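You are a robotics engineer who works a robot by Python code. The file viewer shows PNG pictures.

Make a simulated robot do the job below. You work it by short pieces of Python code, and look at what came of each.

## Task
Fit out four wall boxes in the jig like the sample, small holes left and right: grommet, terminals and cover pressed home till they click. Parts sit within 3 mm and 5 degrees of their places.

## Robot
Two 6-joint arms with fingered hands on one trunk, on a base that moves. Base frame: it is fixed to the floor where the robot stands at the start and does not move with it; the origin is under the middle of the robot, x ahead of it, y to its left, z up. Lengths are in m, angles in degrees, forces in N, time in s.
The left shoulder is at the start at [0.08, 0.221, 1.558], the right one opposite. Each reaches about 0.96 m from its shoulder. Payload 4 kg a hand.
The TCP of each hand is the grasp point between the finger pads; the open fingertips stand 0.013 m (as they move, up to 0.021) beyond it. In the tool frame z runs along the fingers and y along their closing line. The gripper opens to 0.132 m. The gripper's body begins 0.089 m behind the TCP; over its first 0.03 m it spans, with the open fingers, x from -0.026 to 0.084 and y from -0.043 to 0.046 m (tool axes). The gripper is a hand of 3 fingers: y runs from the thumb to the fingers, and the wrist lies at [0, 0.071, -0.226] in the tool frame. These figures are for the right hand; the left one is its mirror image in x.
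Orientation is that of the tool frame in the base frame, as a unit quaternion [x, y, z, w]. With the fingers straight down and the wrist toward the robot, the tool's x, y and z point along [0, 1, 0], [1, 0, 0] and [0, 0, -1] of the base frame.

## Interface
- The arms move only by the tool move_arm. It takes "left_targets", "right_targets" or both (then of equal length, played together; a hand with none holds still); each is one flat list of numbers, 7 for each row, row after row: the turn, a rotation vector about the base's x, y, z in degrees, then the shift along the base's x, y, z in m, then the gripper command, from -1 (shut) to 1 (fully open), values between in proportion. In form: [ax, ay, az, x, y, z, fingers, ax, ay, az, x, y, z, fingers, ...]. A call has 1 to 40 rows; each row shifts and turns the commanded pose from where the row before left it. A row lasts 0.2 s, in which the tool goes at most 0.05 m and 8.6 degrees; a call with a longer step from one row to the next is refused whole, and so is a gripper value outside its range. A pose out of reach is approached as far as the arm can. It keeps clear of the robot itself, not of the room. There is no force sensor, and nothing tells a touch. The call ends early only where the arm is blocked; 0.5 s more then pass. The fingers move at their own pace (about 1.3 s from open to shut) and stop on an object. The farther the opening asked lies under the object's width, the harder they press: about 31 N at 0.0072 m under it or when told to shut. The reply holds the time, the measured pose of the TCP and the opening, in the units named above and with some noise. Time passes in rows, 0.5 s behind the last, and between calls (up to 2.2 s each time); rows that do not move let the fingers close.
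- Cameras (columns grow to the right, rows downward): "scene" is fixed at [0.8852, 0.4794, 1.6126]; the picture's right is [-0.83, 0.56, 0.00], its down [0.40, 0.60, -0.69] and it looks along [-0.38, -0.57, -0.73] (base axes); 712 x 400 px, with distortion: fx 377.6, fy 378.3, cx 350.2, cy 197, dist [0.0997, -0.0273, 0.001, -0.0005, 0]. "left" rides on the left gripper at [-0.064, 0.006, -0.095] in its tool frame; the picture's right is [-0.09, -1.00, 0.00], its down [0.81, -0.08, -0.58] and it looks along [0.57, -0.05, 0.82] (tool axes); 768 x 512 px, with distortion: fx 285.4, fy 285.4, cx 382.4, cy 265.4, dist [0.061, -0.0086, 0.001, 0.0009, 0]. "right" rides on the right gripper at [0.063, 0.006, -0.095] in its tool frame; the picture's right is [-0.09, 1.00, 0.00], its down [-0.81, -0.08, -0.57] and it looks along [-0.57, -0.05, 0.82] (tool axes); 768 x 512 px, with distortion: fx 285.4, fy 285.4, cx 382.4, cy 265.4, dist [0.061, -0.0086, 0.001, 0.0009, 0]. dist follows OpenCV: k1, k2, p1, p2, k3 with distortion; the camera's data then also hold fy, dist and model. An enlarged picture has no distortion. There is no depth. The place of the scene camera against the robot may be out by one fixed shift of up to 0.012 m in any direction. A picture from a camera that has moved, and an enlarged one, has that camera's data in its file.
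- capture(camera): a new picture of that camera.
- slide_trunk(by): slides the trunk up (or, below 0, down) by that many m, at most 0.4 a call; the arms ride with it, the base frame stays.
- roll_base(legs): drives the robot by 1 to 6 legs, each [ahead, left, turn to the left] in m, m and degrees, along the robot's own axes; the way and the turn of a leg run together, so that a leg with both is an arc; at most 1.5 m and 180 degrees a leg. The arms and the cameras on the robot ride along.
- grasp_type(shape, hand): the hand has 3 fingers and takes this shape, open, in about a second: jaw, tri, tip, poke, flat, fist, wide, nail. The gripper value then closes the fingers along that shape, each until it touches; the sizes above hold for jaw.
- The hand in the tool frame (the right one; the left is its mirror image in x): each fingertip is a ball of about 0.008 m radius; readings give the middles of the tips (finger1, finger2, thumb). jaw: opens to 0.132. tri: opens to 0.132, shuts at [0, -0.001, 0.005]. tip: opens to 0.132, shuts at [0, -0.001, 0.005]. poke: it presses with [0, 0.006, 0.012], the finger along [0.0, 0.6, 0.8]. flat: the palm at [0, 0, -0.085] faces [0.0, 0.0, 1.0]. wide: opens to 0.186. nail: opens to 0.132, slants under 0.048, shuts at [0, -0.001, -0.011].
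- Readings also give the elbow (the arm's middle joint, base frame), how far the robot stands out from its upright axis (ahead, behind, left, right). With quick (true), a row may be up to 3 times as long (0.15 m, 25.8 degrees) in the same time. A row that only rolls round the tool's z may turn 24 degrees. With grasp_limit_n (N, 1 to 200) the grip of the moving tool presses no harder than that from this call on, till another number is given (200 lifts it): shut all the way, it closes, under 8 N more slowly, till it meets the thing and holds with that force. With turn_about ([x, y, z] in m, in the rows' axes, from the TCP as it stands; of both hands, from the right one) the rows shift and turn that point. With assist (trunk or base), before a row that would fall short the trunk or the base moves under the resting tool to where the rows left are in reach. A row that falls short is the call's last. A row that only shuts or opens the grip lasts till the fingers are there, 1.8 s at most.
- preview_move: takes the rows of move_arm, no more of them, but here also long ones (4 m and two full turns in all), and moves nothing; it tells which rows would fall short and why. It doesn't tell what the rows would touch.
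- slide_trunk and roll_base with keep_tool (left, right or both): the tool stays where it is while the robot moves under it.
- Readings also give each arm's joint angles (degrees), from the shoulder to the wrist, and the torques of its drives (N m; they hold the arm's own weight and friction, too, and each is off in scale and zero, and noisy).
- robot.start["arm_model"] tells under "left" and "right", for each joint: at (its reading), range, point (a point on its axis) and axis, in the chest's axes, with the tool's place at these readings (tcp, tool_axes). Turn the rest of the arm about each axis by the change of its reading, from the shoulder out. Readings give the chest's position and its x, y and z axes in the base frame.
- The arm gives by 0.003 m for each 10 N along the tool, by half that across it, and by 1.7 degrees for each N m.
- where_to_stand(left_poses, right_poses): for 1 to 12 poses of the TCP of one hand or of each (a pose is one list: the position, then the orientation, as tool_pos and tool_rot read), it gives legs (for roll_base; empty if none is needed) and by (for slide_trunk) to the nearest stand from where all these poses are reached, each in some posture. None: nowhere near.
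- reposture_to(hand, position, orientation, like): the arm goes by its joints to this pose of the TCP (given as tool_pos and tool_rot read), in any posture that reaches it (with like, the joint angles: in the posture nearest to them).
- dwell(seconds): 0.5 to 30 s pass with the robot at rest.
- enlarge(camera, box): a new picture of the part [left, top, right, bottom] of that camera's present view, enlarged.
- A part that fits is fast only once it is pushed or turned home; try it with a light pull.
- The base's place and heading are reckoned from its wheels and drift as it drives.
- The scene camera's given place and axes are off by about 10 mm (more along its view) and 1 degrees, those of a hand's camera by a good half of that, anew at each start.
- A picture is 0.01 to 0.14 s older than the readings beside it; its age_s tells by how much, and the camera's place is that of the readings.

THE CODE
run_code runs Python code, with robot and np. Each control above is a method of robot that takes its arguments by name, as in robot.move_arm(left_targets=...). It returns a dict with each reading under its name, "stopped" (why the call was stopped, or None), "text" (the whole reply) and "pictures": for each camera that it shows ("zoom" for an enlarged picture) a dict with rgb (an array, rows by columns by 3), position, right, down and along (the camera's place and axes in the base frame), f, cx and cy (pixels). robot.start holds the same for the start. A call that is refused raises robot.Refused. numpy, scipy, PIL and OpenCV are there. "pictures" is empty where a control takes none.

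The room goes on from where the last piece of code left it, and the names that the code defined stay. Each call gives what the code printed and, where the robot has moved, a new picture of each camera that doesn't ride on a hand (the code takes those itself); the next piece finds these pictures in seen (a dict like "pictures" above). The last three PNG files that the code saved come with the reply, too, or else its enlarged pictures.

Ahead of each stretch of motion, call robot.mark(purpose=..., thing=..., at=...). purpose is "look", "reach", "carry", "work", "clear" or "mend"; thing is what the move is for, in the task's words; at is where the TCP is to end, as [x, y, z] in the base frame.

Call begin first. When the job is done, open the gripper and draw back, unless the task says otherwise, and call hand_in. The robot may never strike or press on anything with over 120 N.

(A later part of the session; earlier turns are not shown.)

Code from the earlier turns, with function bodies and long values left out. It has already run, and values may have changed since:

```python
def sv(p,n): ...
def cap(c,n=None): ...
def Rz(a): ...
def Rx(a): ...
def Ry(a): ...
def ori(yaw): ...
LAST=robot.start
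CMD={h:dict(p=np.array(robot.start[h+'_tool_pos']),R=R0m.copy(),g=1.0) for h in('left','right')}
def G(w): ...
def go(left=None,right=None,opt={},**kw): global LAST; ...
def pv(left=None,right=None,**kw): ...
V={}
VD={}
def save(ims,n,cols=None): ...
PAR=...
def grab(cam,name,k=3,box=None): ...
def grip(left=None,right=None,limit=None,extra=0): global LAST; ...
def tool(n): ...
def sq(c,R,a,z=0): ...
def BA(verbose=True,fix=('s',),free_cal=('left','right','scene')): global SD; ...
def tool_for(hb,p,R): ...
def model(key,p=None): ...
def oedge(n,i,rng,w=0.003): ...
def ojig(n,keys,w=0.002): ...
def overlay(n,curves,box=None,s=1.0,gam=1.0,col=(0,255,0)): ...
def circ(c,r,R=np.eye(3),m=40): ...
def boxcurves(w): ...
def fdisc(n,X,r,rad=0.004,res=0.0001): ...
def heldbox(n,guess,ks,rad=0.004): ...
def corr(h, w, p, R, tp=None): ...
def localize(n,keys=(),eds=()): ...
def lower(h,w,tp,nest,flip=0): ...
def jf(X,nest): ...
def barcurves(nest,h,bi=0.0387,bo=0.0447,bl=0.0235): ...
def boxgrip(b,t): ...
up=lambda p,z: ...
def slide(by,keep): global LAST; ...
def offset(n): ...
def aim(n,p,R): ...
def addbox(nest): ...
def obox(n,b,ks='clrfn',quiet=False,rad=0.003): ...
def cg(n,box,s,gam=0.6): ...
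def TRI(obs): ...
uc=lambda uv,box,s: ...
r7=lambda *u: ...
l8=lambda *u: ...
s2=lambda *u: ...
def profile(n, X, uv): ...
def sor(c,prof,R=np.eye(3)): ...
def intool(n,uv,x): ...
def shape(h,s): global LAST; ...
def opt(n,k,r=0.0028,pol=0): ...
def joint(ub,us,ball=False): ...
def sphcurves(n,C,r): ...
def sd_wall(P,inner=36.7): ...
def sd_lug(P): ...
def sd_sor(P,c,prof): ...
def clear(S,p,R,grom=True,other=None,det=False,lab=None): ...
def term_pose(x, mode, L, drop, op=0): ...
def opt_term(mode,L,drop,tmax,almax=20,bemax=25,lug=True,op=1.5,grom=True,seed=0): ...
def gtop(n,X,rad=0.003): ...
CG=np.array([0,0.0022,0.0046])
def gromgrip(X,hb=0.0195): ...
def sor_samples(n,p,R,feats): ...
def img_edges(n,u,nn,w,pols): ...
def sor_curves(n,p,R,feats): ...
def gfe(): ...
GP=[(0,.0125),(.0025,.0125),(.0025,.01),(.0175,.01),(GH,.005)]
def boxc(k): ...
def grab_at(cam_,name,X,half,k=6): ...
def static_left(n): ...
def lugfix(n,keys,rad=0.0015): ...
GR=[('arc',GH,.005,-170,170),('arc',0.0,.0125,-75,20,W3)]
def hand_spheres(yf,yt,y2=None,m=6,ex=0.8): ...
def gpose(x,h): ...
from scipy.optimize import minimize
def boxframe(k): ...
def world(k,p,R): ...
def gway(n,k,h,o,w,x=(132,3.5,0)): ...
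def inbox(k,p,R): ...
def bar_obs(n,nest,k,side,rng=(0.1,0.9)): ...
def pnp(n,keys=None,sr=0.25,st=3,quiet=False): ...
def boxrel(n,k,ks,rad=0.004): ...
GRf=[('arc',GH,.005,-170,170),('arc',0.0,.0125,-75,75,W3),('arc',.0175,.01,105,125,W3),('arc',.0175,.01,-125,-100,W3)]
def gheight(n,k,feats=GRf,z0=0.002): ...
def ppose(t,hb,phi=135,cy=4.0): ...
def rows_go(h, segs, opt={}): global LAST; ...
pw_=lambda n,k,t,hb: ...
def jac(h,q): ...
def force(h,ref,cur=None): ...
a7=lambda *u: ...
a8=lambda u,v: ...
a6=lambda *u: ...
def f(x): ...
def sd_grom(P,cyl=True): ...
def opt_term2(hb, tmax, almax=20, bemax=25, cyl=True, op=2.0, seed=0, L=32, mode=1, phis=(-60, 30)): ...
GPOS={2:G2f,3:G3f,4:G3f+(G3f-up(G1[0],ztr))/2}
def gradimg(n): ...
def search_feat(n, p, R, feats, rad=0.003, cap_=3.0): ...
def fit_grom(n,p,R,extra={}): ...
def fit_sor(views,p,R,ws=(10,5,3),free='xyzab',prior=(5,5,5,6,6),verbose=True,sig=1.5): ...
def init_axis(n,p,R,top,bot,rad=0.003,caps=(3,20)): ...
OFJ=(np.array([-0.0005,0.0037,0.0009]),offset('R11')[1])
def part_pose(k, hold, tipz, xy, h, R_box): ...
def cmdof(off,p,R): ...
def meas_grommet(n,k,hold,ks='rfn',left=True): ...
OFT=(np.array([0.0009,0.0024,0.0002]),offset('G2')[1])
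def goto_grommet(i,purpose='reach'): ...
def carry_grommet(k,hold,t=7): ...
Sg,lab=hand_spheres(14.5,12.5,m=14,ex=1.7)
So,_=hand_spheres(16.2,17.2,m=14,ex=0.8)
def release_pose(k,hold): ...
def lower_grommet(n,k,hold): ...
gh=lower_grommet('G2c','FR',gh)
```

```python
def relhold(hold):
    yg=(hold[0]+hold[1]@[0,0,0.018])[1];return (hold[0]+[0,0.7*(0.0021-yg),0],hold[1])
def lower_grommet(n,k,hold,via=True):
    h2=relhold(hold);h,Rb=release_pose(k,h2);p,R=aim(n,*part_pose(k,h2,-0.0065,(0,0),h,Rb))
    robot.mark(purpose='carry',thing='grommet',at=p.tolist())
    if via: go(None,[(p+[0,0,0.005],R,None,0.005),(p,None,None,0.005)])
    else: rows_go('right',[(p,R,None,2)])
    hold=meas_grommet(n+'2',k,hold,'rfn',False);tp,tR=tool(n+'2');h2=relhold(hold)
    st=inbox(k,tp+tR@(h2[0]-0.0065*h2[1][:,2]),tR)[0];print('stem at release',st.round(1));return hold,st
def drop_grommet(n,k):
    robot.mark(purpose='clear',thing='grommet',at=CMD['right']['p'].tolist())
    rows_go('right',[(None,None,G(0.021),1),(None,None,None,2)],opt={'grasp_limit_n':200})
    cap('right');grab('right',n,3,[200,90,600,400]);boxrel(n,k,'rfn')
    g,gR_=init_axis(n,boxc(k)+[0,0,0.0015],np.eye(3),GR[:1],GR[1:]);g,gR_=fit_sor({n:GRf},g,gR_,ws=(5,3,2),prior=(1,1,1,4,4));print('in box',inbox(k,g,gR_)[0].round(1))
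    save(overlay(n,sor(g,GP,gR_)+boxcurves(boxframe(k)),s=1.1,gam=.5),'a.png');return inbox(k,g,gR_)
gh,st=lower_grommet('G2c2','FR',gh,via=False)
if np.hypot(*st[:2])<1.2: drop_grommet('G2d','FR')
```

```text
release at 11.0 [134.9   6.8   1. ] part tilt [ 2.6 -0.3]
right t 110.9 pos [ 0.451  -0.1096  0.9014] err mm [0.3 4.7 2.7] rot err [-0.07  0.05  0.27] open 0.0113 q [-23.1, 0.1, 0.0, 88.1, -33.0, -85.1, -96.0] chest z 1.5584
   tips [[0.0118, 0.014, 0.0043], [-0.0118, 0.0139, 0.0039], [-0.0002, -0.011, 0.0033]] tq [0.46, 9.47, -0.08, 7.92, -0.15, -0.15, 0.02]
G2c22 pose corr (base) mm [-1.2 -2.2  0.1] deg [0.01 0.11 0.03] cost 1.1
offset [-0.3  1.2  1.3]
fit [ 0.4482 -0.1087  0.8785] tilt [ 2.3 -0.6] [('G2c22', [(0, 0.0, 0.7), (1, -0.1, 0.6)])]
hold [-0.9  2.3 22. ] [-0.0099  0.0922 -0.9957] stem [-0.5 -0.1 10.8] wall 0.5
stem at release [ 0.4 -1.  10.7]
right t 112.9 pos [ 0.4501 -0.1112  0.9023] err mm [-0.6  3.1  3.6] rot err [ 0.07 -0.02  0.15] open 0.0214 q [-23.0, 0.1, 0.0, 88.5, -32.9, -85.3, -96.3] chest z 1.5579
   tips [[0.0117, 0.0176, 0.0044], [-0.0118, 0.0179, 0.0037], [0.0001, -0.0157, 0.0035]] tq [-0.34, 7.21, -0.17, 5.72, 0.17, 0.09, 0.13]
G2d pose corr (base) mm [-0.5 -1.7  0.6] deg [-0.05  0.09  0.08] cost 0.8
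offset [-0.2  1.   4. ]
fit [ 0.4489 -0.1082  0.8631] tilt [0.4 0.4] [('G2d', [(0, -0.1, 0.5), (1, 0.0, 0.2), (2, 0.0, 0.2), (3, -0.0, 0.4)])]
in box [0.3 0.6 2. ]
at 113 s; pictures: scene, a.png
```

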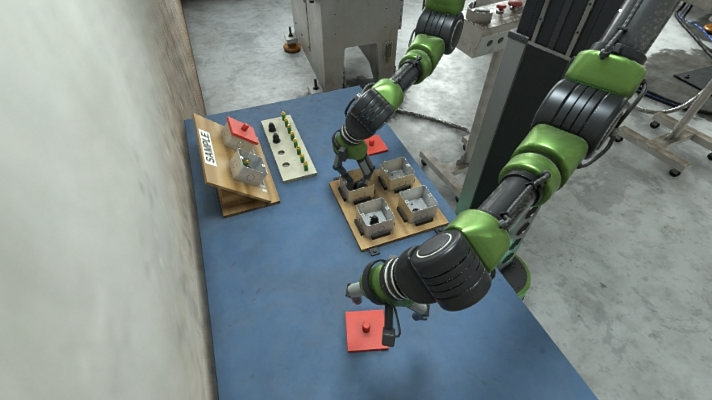

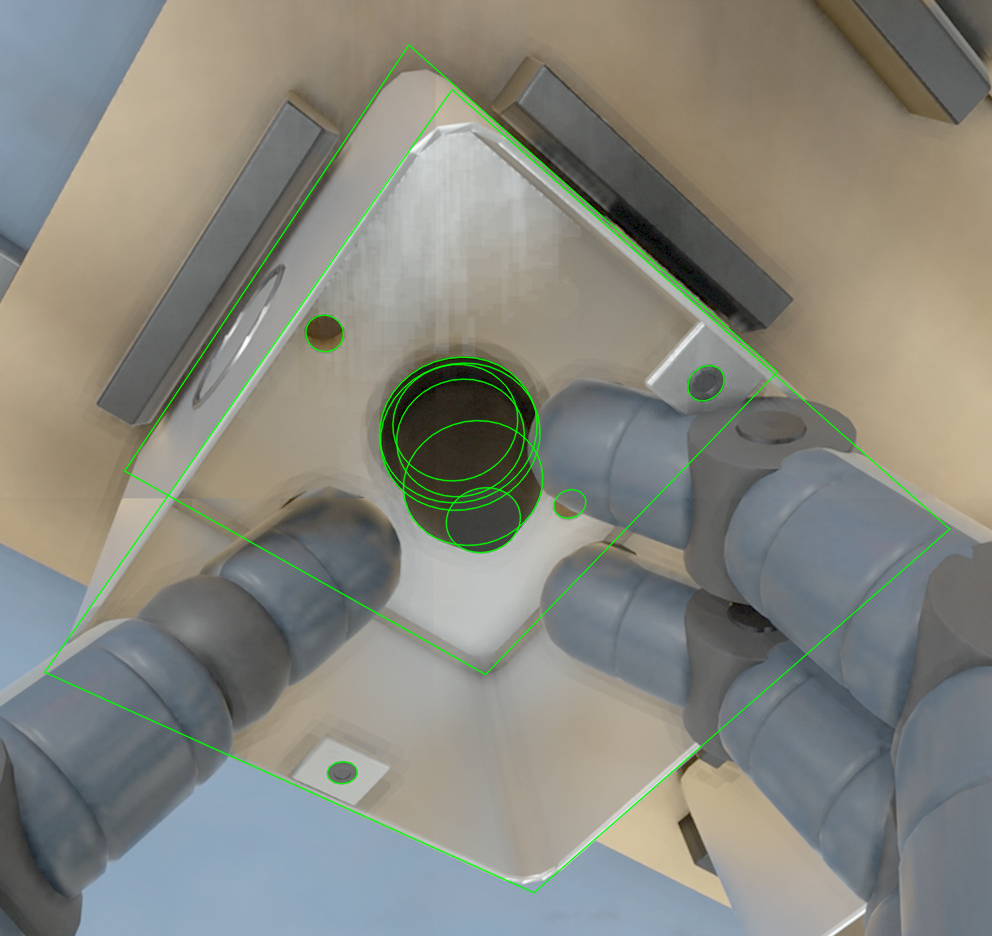

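```python
def press_grommet(n,k,hb=15.5):
    off=offset(n);off=(np.array([off[0][0],off[0][1],0.0009]),OFJ[1])
    pa,Ra=cmdof(off,*world(k,*ppose(2.5,38)));pb_,_=cmdof(off,*world(k,*ppose(2.5,hb)))
    robot.mark(purpose='work',thing='grommet',at=pb_.tolist())
    rows_go('right',[(pa,Ra,-1.0,4),(pb_,Ra,-1.0,7)],opt={'grasp_limit_n':200});pr=LAST
    grab('right',n+'p',2,[200,90,600,400]);boxrel(n+'p',k,'rfn',rad=0.012) if False else None
    robot.mark(purpose='clear',thing='grommet',at=(pa+[0,0,0.012]).tolist())
    rows_go('right',[(pa,None,None,3),(pa+[0,0,0.012],None,G(0.014),3)]);print('press force',force('right',LAST,pr)[0])
    n+='q';grab('right',n,3,[200,90,600,400]);boxrel(n,k,'rfn')
    g,gR_=init_axis(n,boxc(k)+[0,0,0.0015],np.eye(3),GR[:1],GR[1:]);g,gR_=fit_sor({n:GRf},g,gR_,ws=(5,3,2),prior=(1,1,1,4,4));print('in box',inbox(k,g,gR_)[0].round(1))
    save(overlay(n,sor(g,GP,gR_)+boxcurves(boxframe(k)),s=1.1,gam=.5),'a.png')
press_grommet('G2d','FR')
```

```text
right t 115.5 pos [ 0.4489 -0.1102  0.9002] err mm [-1.9  3.1 20.1] rot err [ 0.04 -0.12 -0.02] open 0.0 q [-25.5, 0.0, 0.0, 87.1, -37.3, -84.4, -92.5] chest z 1.5586
   tips [[0.0122, 0.0061, 0.004], [-0.0117, 0.0051, 0.0034], [-0.0001, -0.0051, 0.0031]] tq [-0.54, 0.09, -0.08, -4.63, 2.85, 2.48, 1.26]
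right t 117.8 pos [ 0.4506 -0.1094  0.9155] err mm [-0.2  3.9  0.9] rot err [-0.02  0.11 -0.12] open 0.0136 q [-25.7, -0.9, 0.0, 91.3, -37.1, -87.0, -94.1] chest z 1.558
   tips [[0.0127, 0.0151, 0.0051], [-0.0122, 0.0149, 0.0041], [-0.0001, -0.0159, 0.0037]] tq [0.21, 9.53, 0.2, 6.85, -0.5, 0.01, 0.0]
press force [-9.5 -8.  44.1]
G2dq pose corr (base) mm [-0.7 -1.4  0.6] deg [-0.03  0.07  0.06] cost 0.5
offset [-0.3  1.8  1. ]
fit [ 0.4486 -0.1086  0.8622] tilt [0.3 0.1] [('G2dq', [(0, 0.0, 0.6), (1, 0.1, 0.2), (2, 0.1, 0.1), (3, 0.1, 0.7)])]
in box [0.1 0.1 1.1]
at 118 s; pictures: scene, a.png
```

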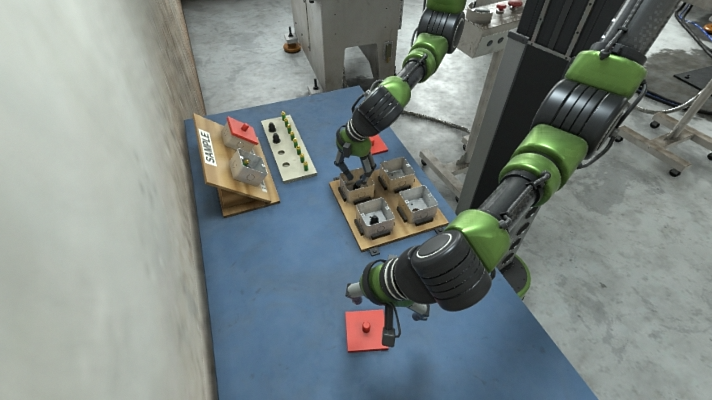

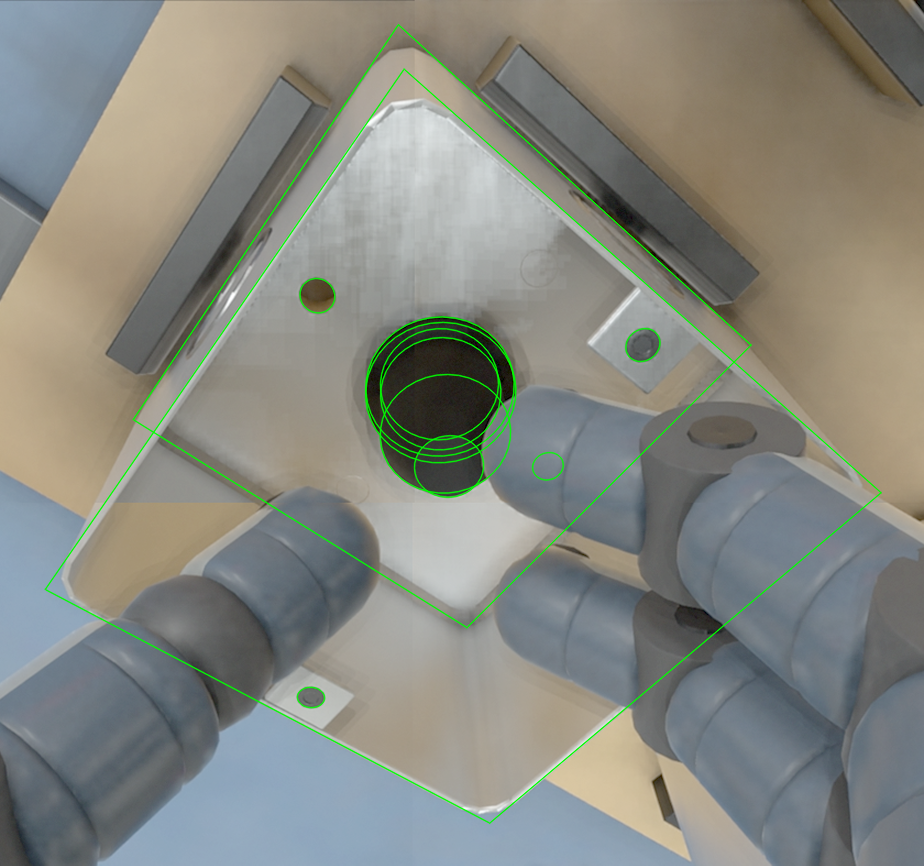

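```python
PAR['bxjFR.x']+=0.0003;PAR['bxjFR.y']+=0.0015
for i,l in enumerate(lab):
    So[i,3]+=0.7 if l[0] in'fg' else -0.5
gh=goto_grommet(3)
if gh is not None and carry_grommet('NL',gh): gh=meas_grommet('G3c','NL',gh,'crfn')
```

```text
16 rows every row is in reach
right fingertips at the last pose, as now bent (base frame): [[0.509, -0.428, 0.882], [0.53, -0.416, 0.882], [0.535, -0.449, 0.881]]
right t 121.8 pos [ 0.5272 -0.4351  0.8859] err mm [-0.2  3.9  1.3] rot err [ 0.14  0.02 -0.18] open 0.0273 q [21.4, 11.6, 0.0, 71.1, -27.3, -55.4, -130.8] chest z 1.5575
fit [ 0.5269 -0.4354  0.862 ] tilt [0. 0.] [('G3', [(0, 0.3, 0.8), (1, -0.2, 0.2), (2, 0.5, 0.1), (3, 0.3, 0.2)])]
grip point in tool [1.2 1.4 4.7] want [0.  2.2 4.6]
right t 123.4 pos [ 0.5272 -0.4348  0.8862] err mm [-0.2  4.2  1.6] rot err [ 0.14  0.02 -0.18] open 0.0107 q [21.4, 11.5, 0.0, 71.2, -27.3, -55.5, -130.8] chest z 1.5575
[[0.0116, 0.0143, 0.0058], [-0.0125, 0.0116, 0.0043], [-0.0001, -0.0126, 0.0039]]
fit [ 0.5265 -0.4342  0.8623] tilt [-1.3  3.2] [('G3b', [(0, -0.2, 0.7), (1, -0.1, 0.4)])]
[ 1.1208  1.5194 23.2248] [-0.0093  0.1131 -0.9935]
right t 124.5 pos [ 0.5276 -0.4358  0.9004] err mm [0.2 3.2 1.8] rot err [ 0.14  0.02 -0.15] open 0.0108 q [21.4, 10.9, 0.0, 74.6, -26.4, -57.9, -132.3] chest z 1.5575
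   tips [[0.0116, 0.0143, 0.0058], [-0.0125, 0.0116, 0.0043], [-0.0001, -0.0126, 0.0039]] tq [0.37, 12.21, 0.14, 7.93, -0.22, 0.17, -0.02]
right t 129.4 pos [0.364  0.0377 0.9157] err mm [-1.8  3.6  2.1] rot err [-0.11  0.05 -0.08] open 0.0119 q [-48.5, 2.1, 0.0, 88.4, -31.7, -100.0, -74.9] chest z 1.5582
G3c pose corr (base) mm [ 0.2  0.9 -0. ] deg [0.04 0.   0.01] cost 0.2
offset [-0.5  4.   1.6]
fit [0.362  0.0414 0.8927] tilt [ 3.3 -2.1] [('G3c', [(0, -0.2, 0.4), (1, -0.1, 0.6)])]
hold [ 1.2  1.7 23. ] [-0.0312  0.0633 -0.9975] stem [-0.6  0.6 25. ] wall 8.3
at 129 s; pictures: scene, a.png
```

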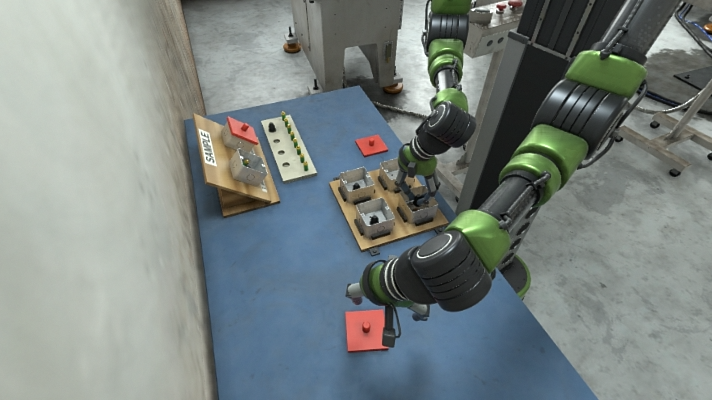

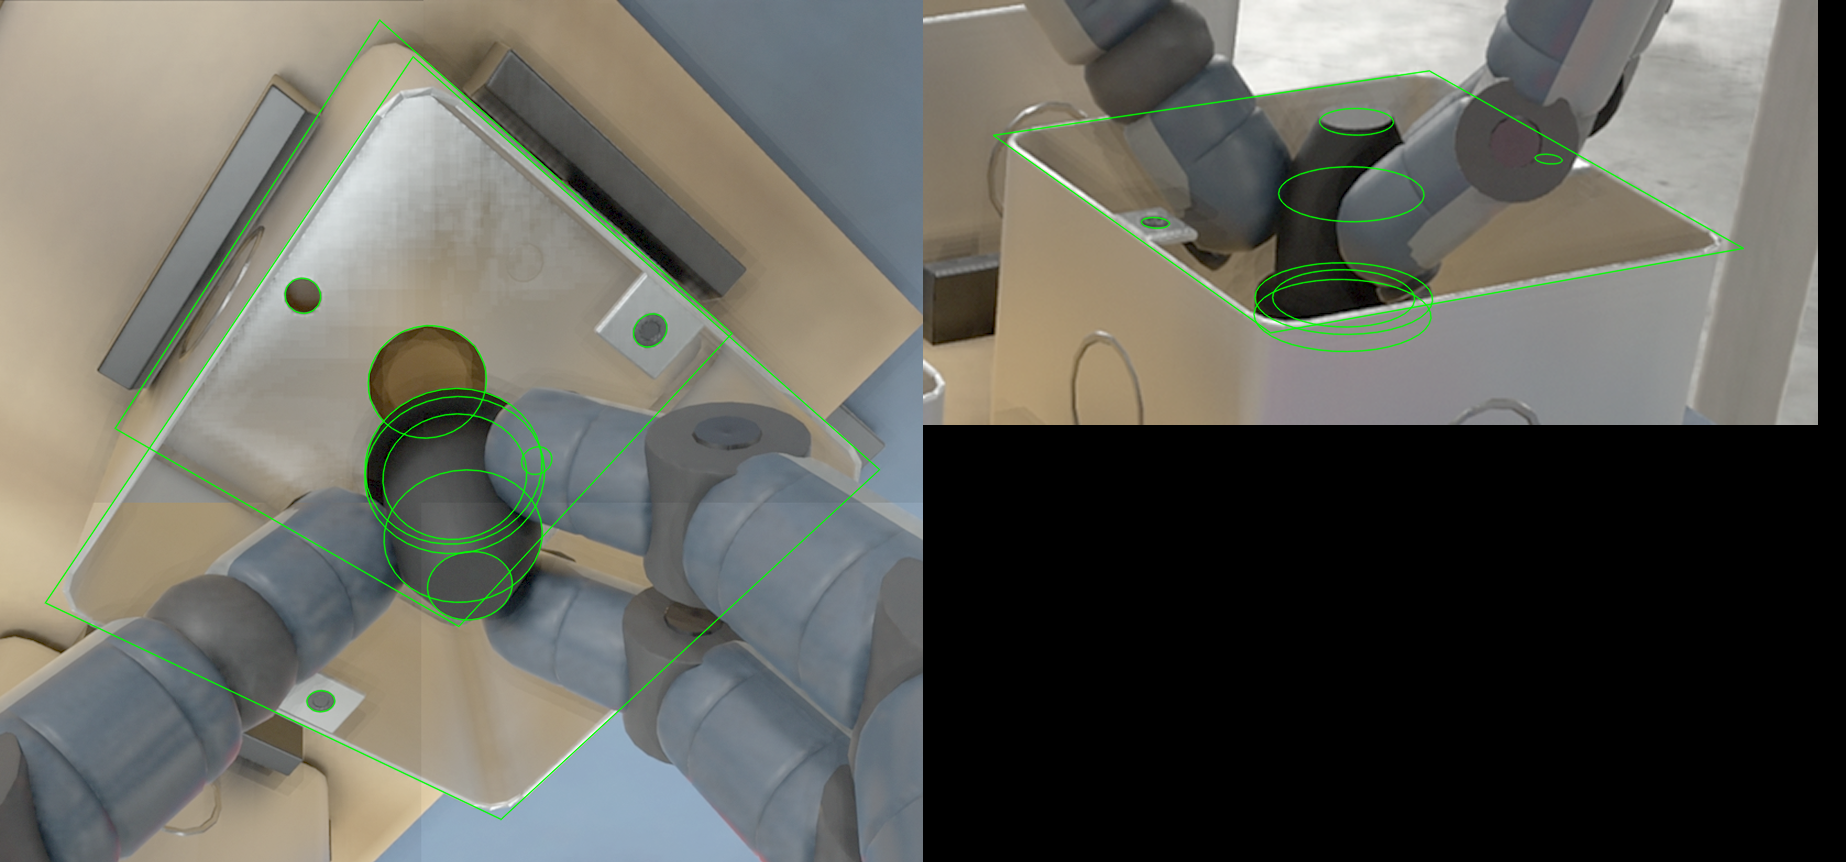

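```python
gh,st=lower_grommet('G3c','NL',gh)
if np.hypot(*st[:2])<1.3: r_=drop_grommet('G3d','NL')
```

```text
release at 10.5 [135.1   7.5  -1.6] part tilt [ 2.8 -2.6]
right t 130.8 pos [0.364  0.0376 0.9009] err mm [-1.4  4.3  1.8] rot err [-0.   -0.24  0.13] open 0.0118 q [-48.6, 1.0, 0.0, 87.3, -31.6, -96.4, -73.1] chest z 1.5582
G3c2 pose corr (base) mm [0.1 0.6 0.6] deg [-0.08  0.01 -0.19] cost 1.0
offset [-0.8  3.5  2. ]
fit [0.3616 0.0408 0.8787] tilt [ 2.  -3.5] [('G3c2', [(0, -0.0, 0.5), (1, -0.1, 0.7)])]
hold [ 1.2  2.  22.9] [-0.0295  0.0584 -0.9979] stem [-0.7  0.1 11.1] wall 0.9
stem at release [-0.2 -0.4 11. ]
right t 132.6 pos [0.3658 0.0389 0.9026] err mm [0.4 5.6 3.5] rot err [ 0.07 -0.09 -0.11] open 0.0214 q [-48.5, 1.2, 0.0, 87.4, -31.5, -96.8, -73.2] chest z 1.5569
   tips [[0.0118, 0.0175, 0.0045], [-0.0128, 0.0173, 0.004], [-0.0001, -0.0166, 0.0029]] tq [1.63, 7.73, -0.24, 5.81, -0.6, -0.14, 0.0]
G3d pose corr (base) mm [-2.   0.8  0.5] deg [-0.08 -0.   -0.14] cost 1.2
offset [-1.2  4.4  3.6]
fit [0.3638 0.0415 0.8622] tilt [1.6 8. ] [('G3d', [(0, 0.4, 1.2), (1, 0.4, 1.2), (2, -1.7, 1.0), (3, -0.2, 0.6)])]
in box [1.6 1.  1. ]
at 133 s; pictures: scene, a.png
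```

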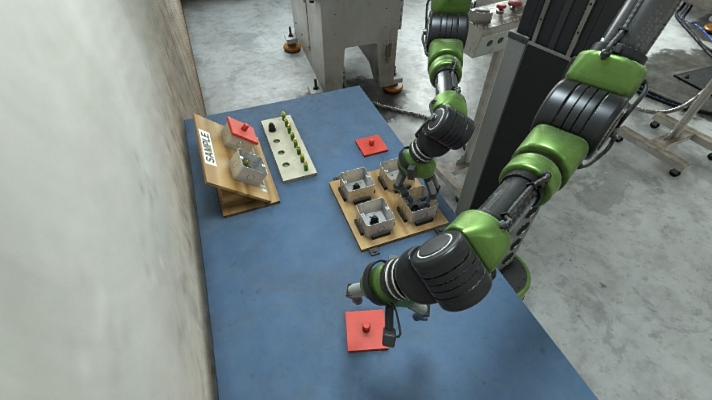

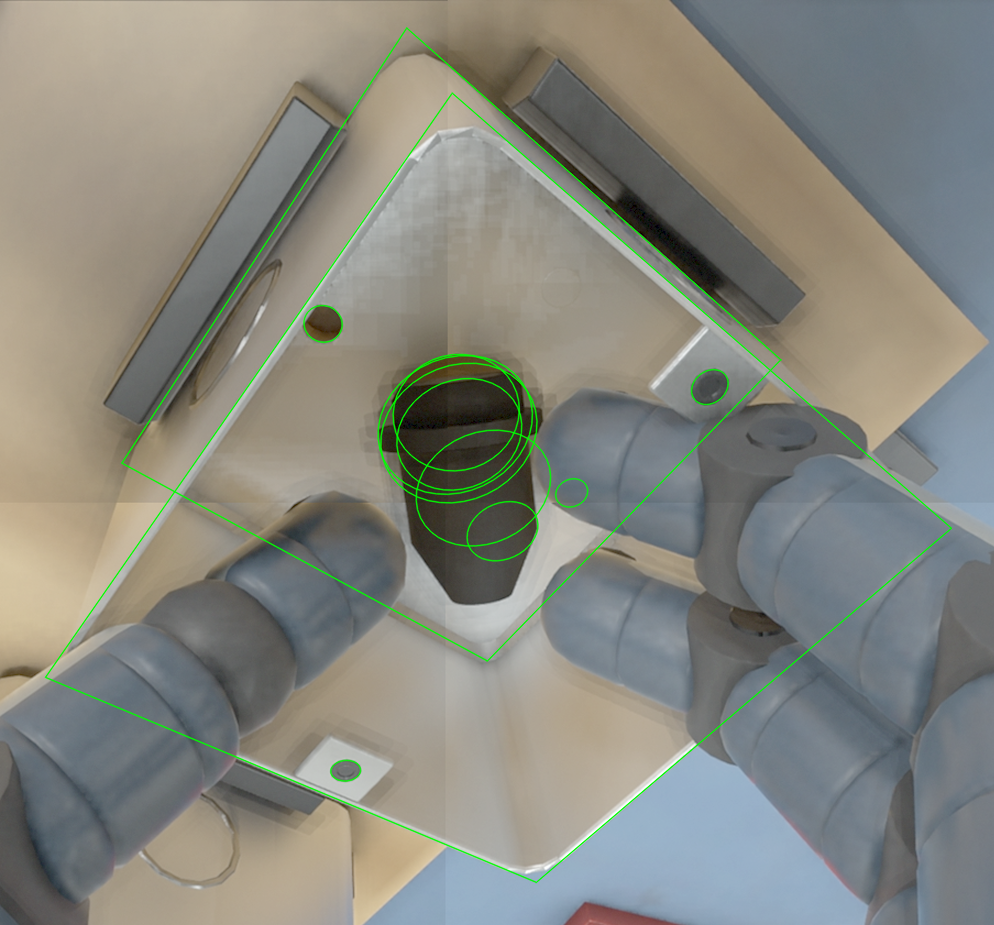

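```python
grab('right','G3e',5,[270,150,500,360]);boxrel('G3e','NL','rn');save(cg('G3e',[0,0,9999,9999],1,0.5),'a.png')
grab_at('scene','S5',boxc('NL')+[0.0,0,0.03],30);save(cg('S5',[0,0,9999,9999],2,0.6),'b.png')
```

```text
G3e pose corr (base) mm [-1.8  0.6  0.5] deg [ 0.    0.14 -0.07] cost 0.8
offset [-1.2  4.4  3.5]
at 133 s; pictures: a.png, b.png
```

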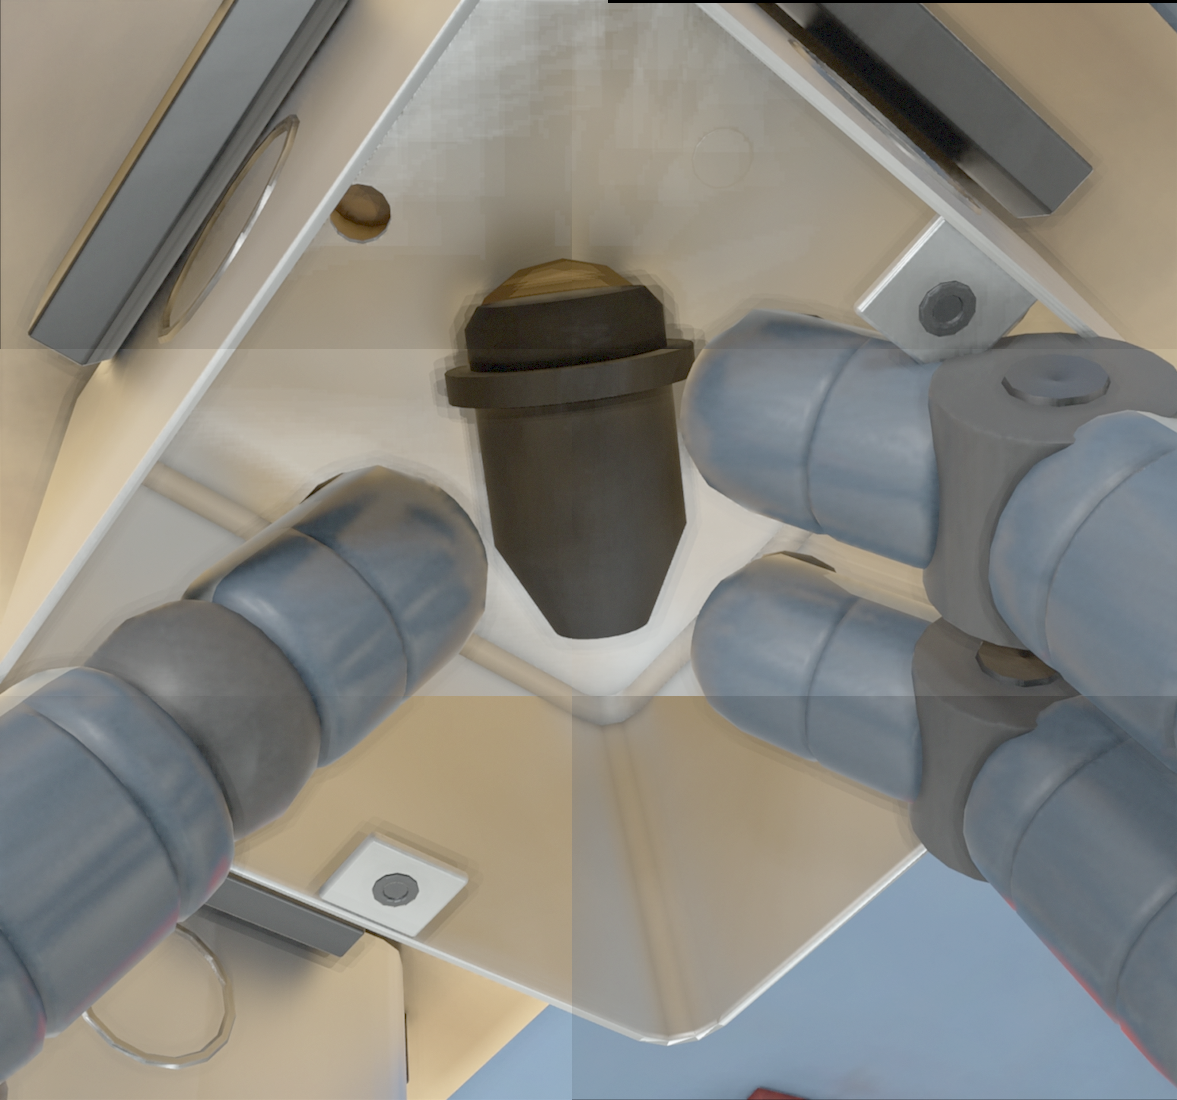

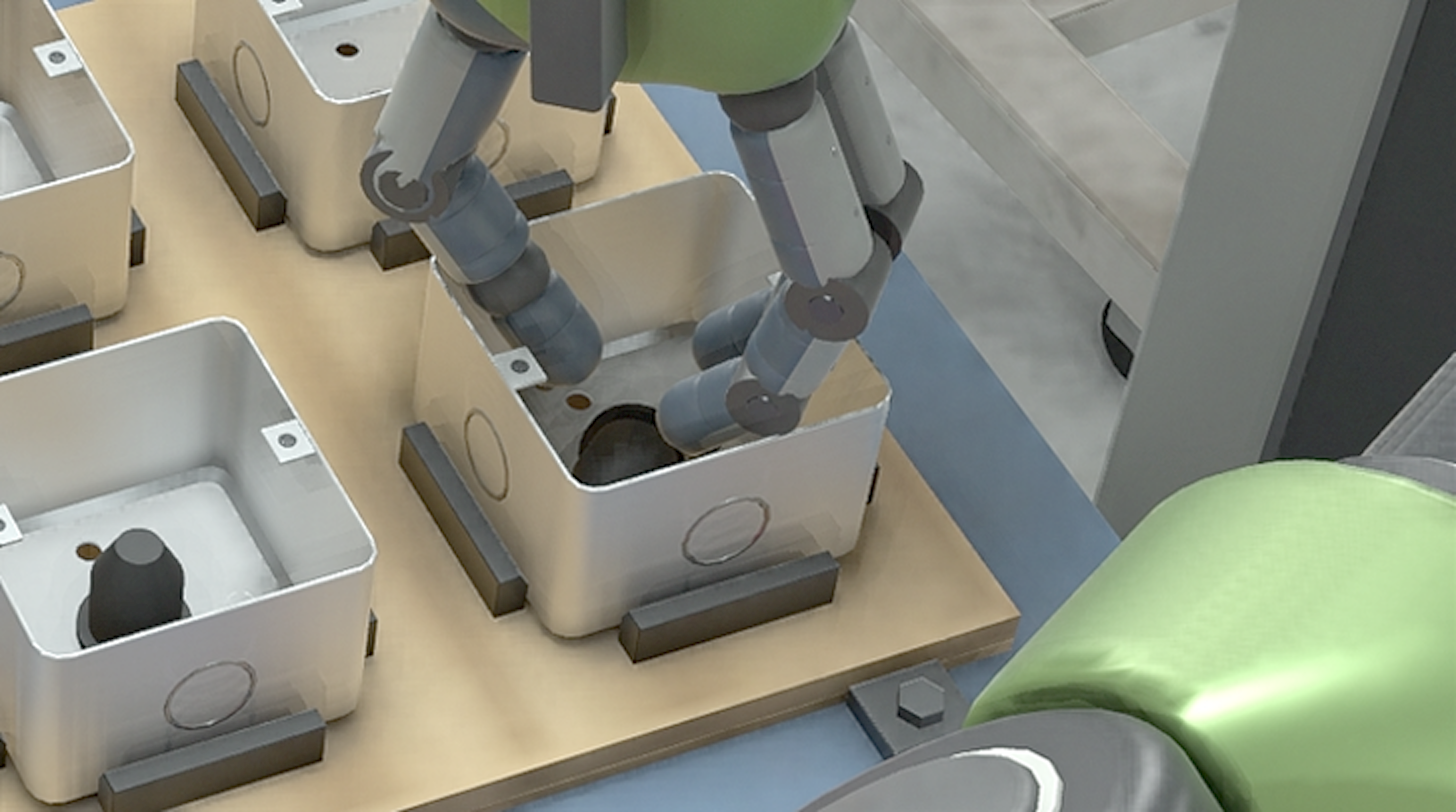

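```python
c=CMD['right']
robot.mark(purpose='mend',thing='grommet',at=up(c['p'],0.975).tolist())
go(None,[(c['p']+[0,0,0.012],None,G(0.015),0.008),(up(c['p'],0.975),None,None,0.025)])
grab('right','M0',4,[280,100,480,260]);save(cg('M0',[0,0,9999,9999],1,0.5),'a.png')
shape('right','flat')
def side(n,X,half=60,k=4,s=1.0):
    grab_at('left',n,X,half,k);static_left(n);return np.ascontiguousarray(cg(n,[0,0,9999,9999],s,0.6)[::-1,::-1])
i1=side('M1',CMD['right']['p']+[0,0,0.02])
grip(None,-0.5)
i2=side('M2',CMD['right']['p']+[0,0,0.02]);save([i1,i2],'b.png')
```

```text
right t 134.5 pos [0.3646 0.037  0.9755] err mm [-0.8  3.7  0.5] rot err [ 0.07 -0.09  0.  ] open 0.0155 q [-48.2, 0.6, 0.0, 100.3, -32.9, -107.0, -80.3] chest z 1.5575
right t 135.4 pos [0.3647 0.037  0.9756] err mm [-0.7  3.7  0.6] rot err [0.04 0.02 0.01] open 0.0 q [-48.2, 0.7, 0.0, 100.3, -32.9, -107.0, -80.3] chest z 1.5575
flat [[0.0122, 0.0225, 0.0159], [-0.012, 0.0236, 0.016], [0.0005, 0.0221, 0.0021]]
right t 140.6 pos [0.3647 0.037  0.9756] err mm [-0.7  3.7  0.6] rot err [0.04 0.02 0.01] open 0.0 q [-48.2, 0.7, 0.0, 100.3, -32.9, -107.0, -80.3] chest z 1.5575
[[0.0119, 0.0234, 0.0158], [-0.012, 0.0254, 0.0159], [-0.0005, 0.0219, 0.001]]
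at 141 s; pictures: scene, a.png, b.png
```

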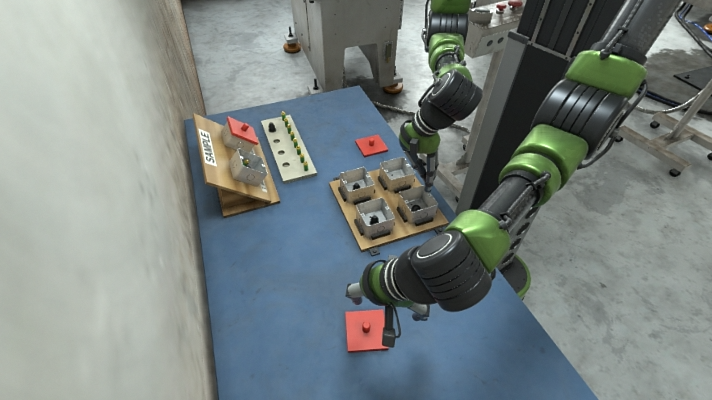

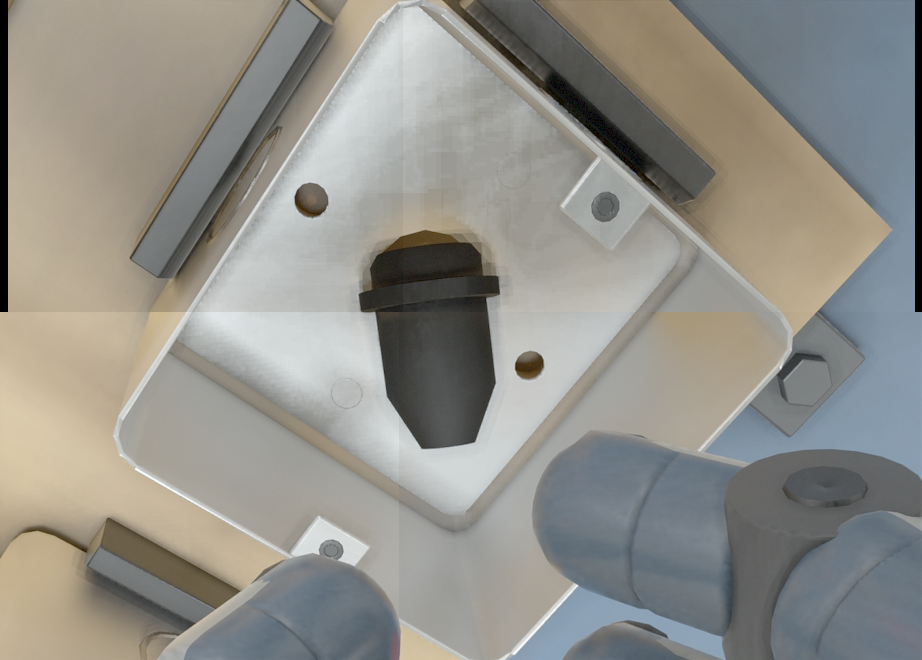

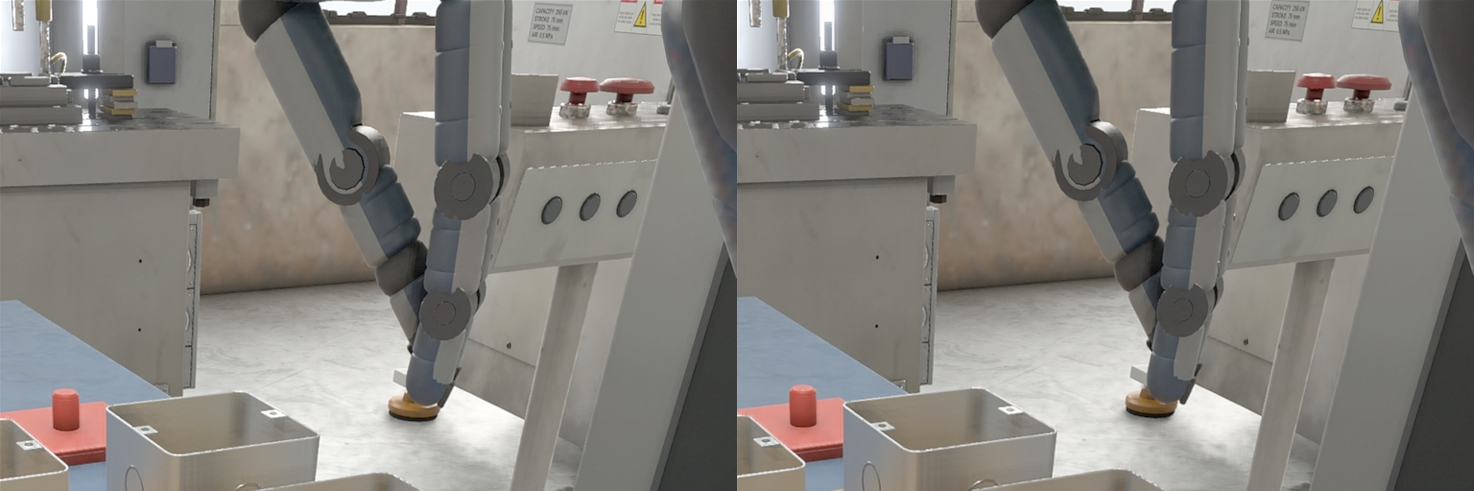

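```python
grab('right','Mflat',2);VD['Mflat']=np.zeros(6);grab_at('left','MflatL',CMD['right']['p']+[0,0,0.02],50,5);static_left('MflatL')
shape('right','fist');i1=side('M3',CMD['right']['p']+[0,0,0.02]);r1=cap('right')['rgb']
shape('right','poke');i2=side('M4',CMD['right']['p']+[0,0,0.02]);r2=cap('right')['rgb'];grab('right','Mpoke',2)
save([i1,i2,r1,r2],'b.png',2);sv(V['Mflat']['base'],'a.png')
```

```text
right t 141.5 pos [0.3647 0.037  0.9756] err mm [-0.7  3.7  0.6] rot err [0.04 0.02 0.01] open 0.0 q [-48.2, 0.7, 0.0, 100.3, -32.9, -107.0, -80.3] chest z 1.5575
fist [[0.0122, -0.0342, -0.0754], [-0.012, -0.0356, -0.0753], [0.0001, 0.0008, 0.0069]]
right t 143.1 pos [0.3647 0.037  0.9756] err mm [-0.7  3.7  0.6] rot err [0.04 0.02 0.01] open 0.0 q [-48.2, 0.7, 0.0, 100.3, -32.9, -107.0, -80.3] chest z 1.5575
poke [[0.0129, -0.0166, -0.0416], [-0.0121, -0.0169, -0.0426], [0.0003, 0.039, -0.0169]]
at 143 s; pictures: scene, b.png, a.png
```

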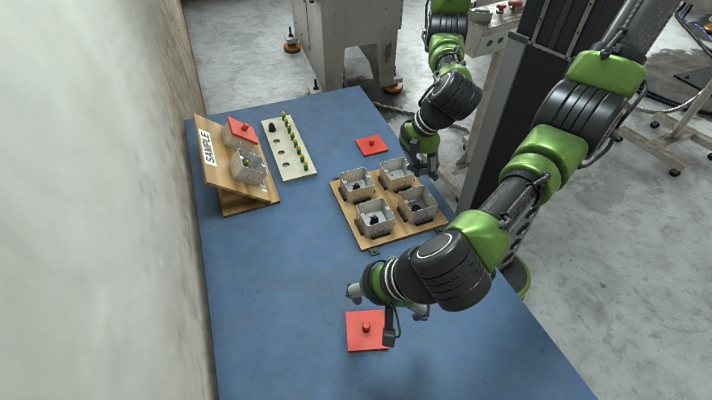

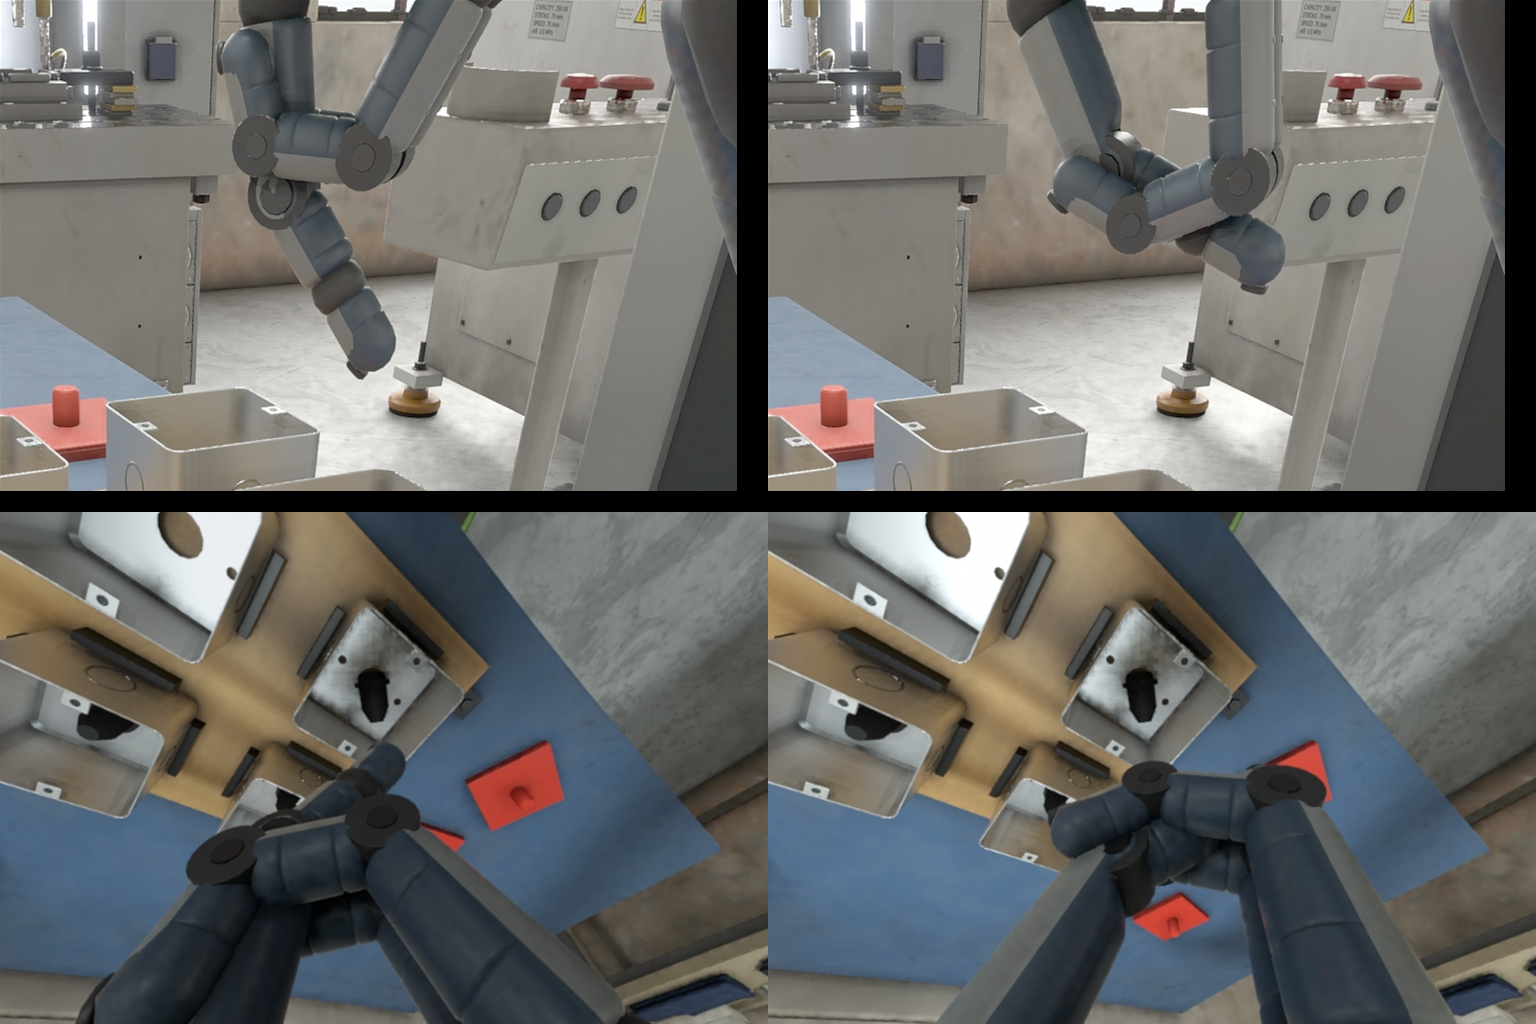

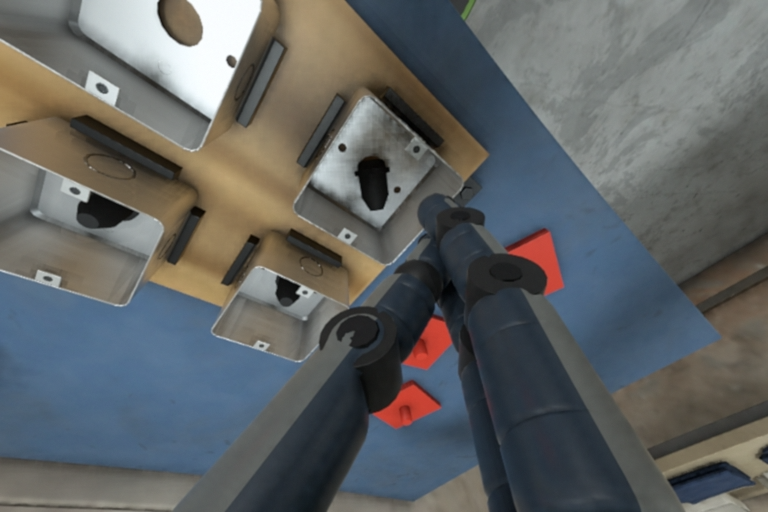

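```python
r_=cap('right')['rgb']
shape('right','tip');save([r_,cap('right')['rgb']],'a.png')
```

```text
right t 144.0 pos [0.3647 0.037  0.9755] err mm [-0.7  3.7  0.5] rot err [0.04 0.02 0.01] open 0.1302 q [-48.2, 0.7, 0.0, 100.3, -32.9, -107.0, -80.3] chest z 1.5575
tip [[0.0123, 0.0634, 0.0086], [-0.0115, 0.0642, 0.0079], [0.0003, -0.0643, 0.0091]]
at 144 s; pictures: scene, a.png
```

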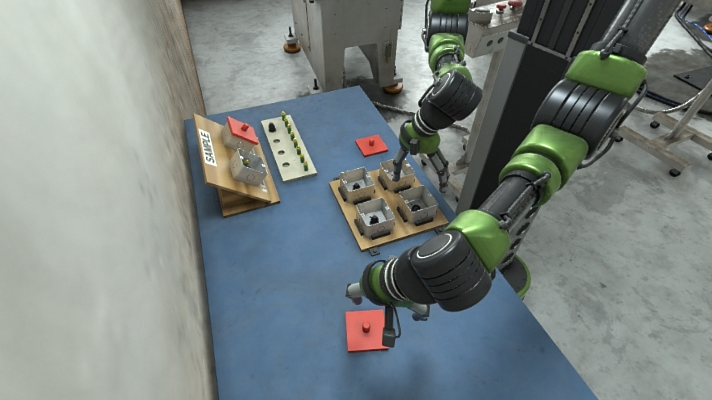

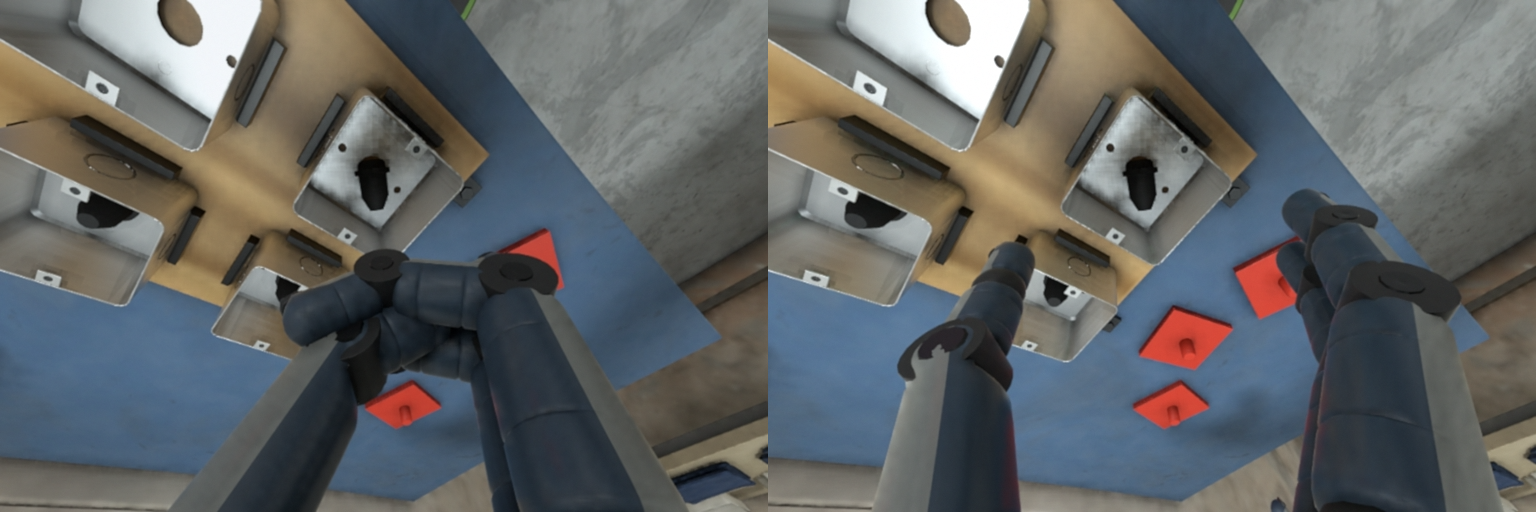

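```python
import inspect
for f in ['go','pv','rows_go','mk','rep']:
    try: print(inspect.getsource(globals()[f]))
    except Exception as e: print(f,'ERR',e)
s=cap('scene');r=cap('right');l=cap('left')
import cv2
save(cv2.resize(s['rgb'],None,fx=2,fy=2,interpolation=cv2.INTER_CUBIC),'a.png')
grab('right','NLx1',3,[200,90,600,400]);save(cg('NLx1',[0,0,9999,9999],1.0,0.55),'b.png')
save(l['rgb'],'c.png')
print({k:v for k,v in LAST.items() if k not in('pictures','text')})
```

```text
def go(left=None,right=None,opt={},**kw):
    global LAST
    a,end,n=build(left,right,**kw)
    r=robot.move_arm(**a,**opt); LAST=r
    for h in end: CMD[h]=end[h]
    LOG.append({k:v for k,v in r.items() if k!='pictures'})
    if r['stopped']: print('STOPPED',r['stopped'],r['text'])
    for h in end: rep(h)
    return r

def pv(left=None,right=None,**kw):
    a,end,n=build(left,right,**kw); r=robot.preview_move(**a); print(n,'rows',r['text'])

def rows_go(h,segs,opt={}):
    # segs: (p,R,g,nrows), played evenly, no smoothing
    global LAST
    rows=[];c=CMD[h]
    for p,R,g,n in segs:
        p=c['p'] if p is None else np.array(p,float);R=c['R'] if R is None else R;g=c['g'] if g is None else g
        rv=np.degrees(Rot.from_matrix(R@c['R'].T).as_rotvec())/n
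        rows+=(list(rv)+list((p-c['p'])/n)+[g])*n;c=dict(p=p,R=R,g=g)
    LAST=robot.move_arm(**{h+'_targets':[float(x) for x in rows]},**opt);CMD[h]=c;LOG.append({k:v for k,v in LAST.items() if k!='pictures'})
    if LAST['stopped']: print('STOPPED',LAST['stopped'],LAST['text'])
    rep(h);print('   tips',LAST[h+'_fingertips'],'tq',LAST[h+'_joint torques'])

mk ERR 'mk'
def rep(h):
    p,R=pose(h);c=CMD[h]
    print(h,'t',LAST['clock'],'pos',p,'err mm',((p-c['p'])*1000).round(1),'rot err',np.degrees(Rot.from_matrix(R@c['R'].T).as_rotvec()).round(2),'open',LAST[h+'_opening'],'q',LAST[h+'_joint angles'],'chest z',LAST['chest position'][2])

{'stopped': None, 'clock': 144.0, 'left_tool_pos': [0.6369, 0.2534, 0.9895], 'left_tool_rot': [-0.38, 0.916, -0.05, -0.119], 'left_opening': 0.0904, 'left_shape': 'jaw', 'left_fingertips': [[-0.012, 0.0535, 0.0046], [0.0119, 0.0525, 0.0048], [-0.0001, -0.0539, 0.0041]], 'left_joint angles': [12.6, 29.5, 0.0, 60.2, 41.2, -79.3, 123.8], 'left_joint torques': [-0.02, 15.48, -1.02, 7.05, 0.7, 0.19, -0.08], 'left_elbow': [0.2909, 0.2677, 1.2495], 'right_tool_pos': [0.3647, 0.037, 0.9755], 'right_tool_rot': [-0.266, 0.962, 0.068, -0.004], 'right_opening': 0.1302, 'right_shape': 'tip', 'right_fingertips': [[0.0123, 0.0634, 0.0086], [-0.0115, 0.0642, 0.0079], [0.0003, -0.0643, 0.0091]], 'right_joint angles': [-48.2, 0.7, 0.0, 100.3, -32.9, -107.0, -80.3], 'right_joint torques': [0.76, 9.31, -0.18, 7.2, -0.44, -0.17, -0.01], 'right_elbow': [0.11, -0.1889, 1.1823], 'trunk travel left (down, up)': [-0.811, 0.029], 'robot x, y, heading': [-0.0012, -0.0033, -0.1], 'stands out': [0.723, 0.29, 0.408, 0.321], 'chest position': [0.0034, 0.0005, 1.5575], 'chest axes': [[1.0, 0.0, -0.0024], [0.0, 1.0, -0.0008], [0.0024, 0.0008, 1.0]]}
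at 144 s; pictures: a.png, b.png, c.png
```

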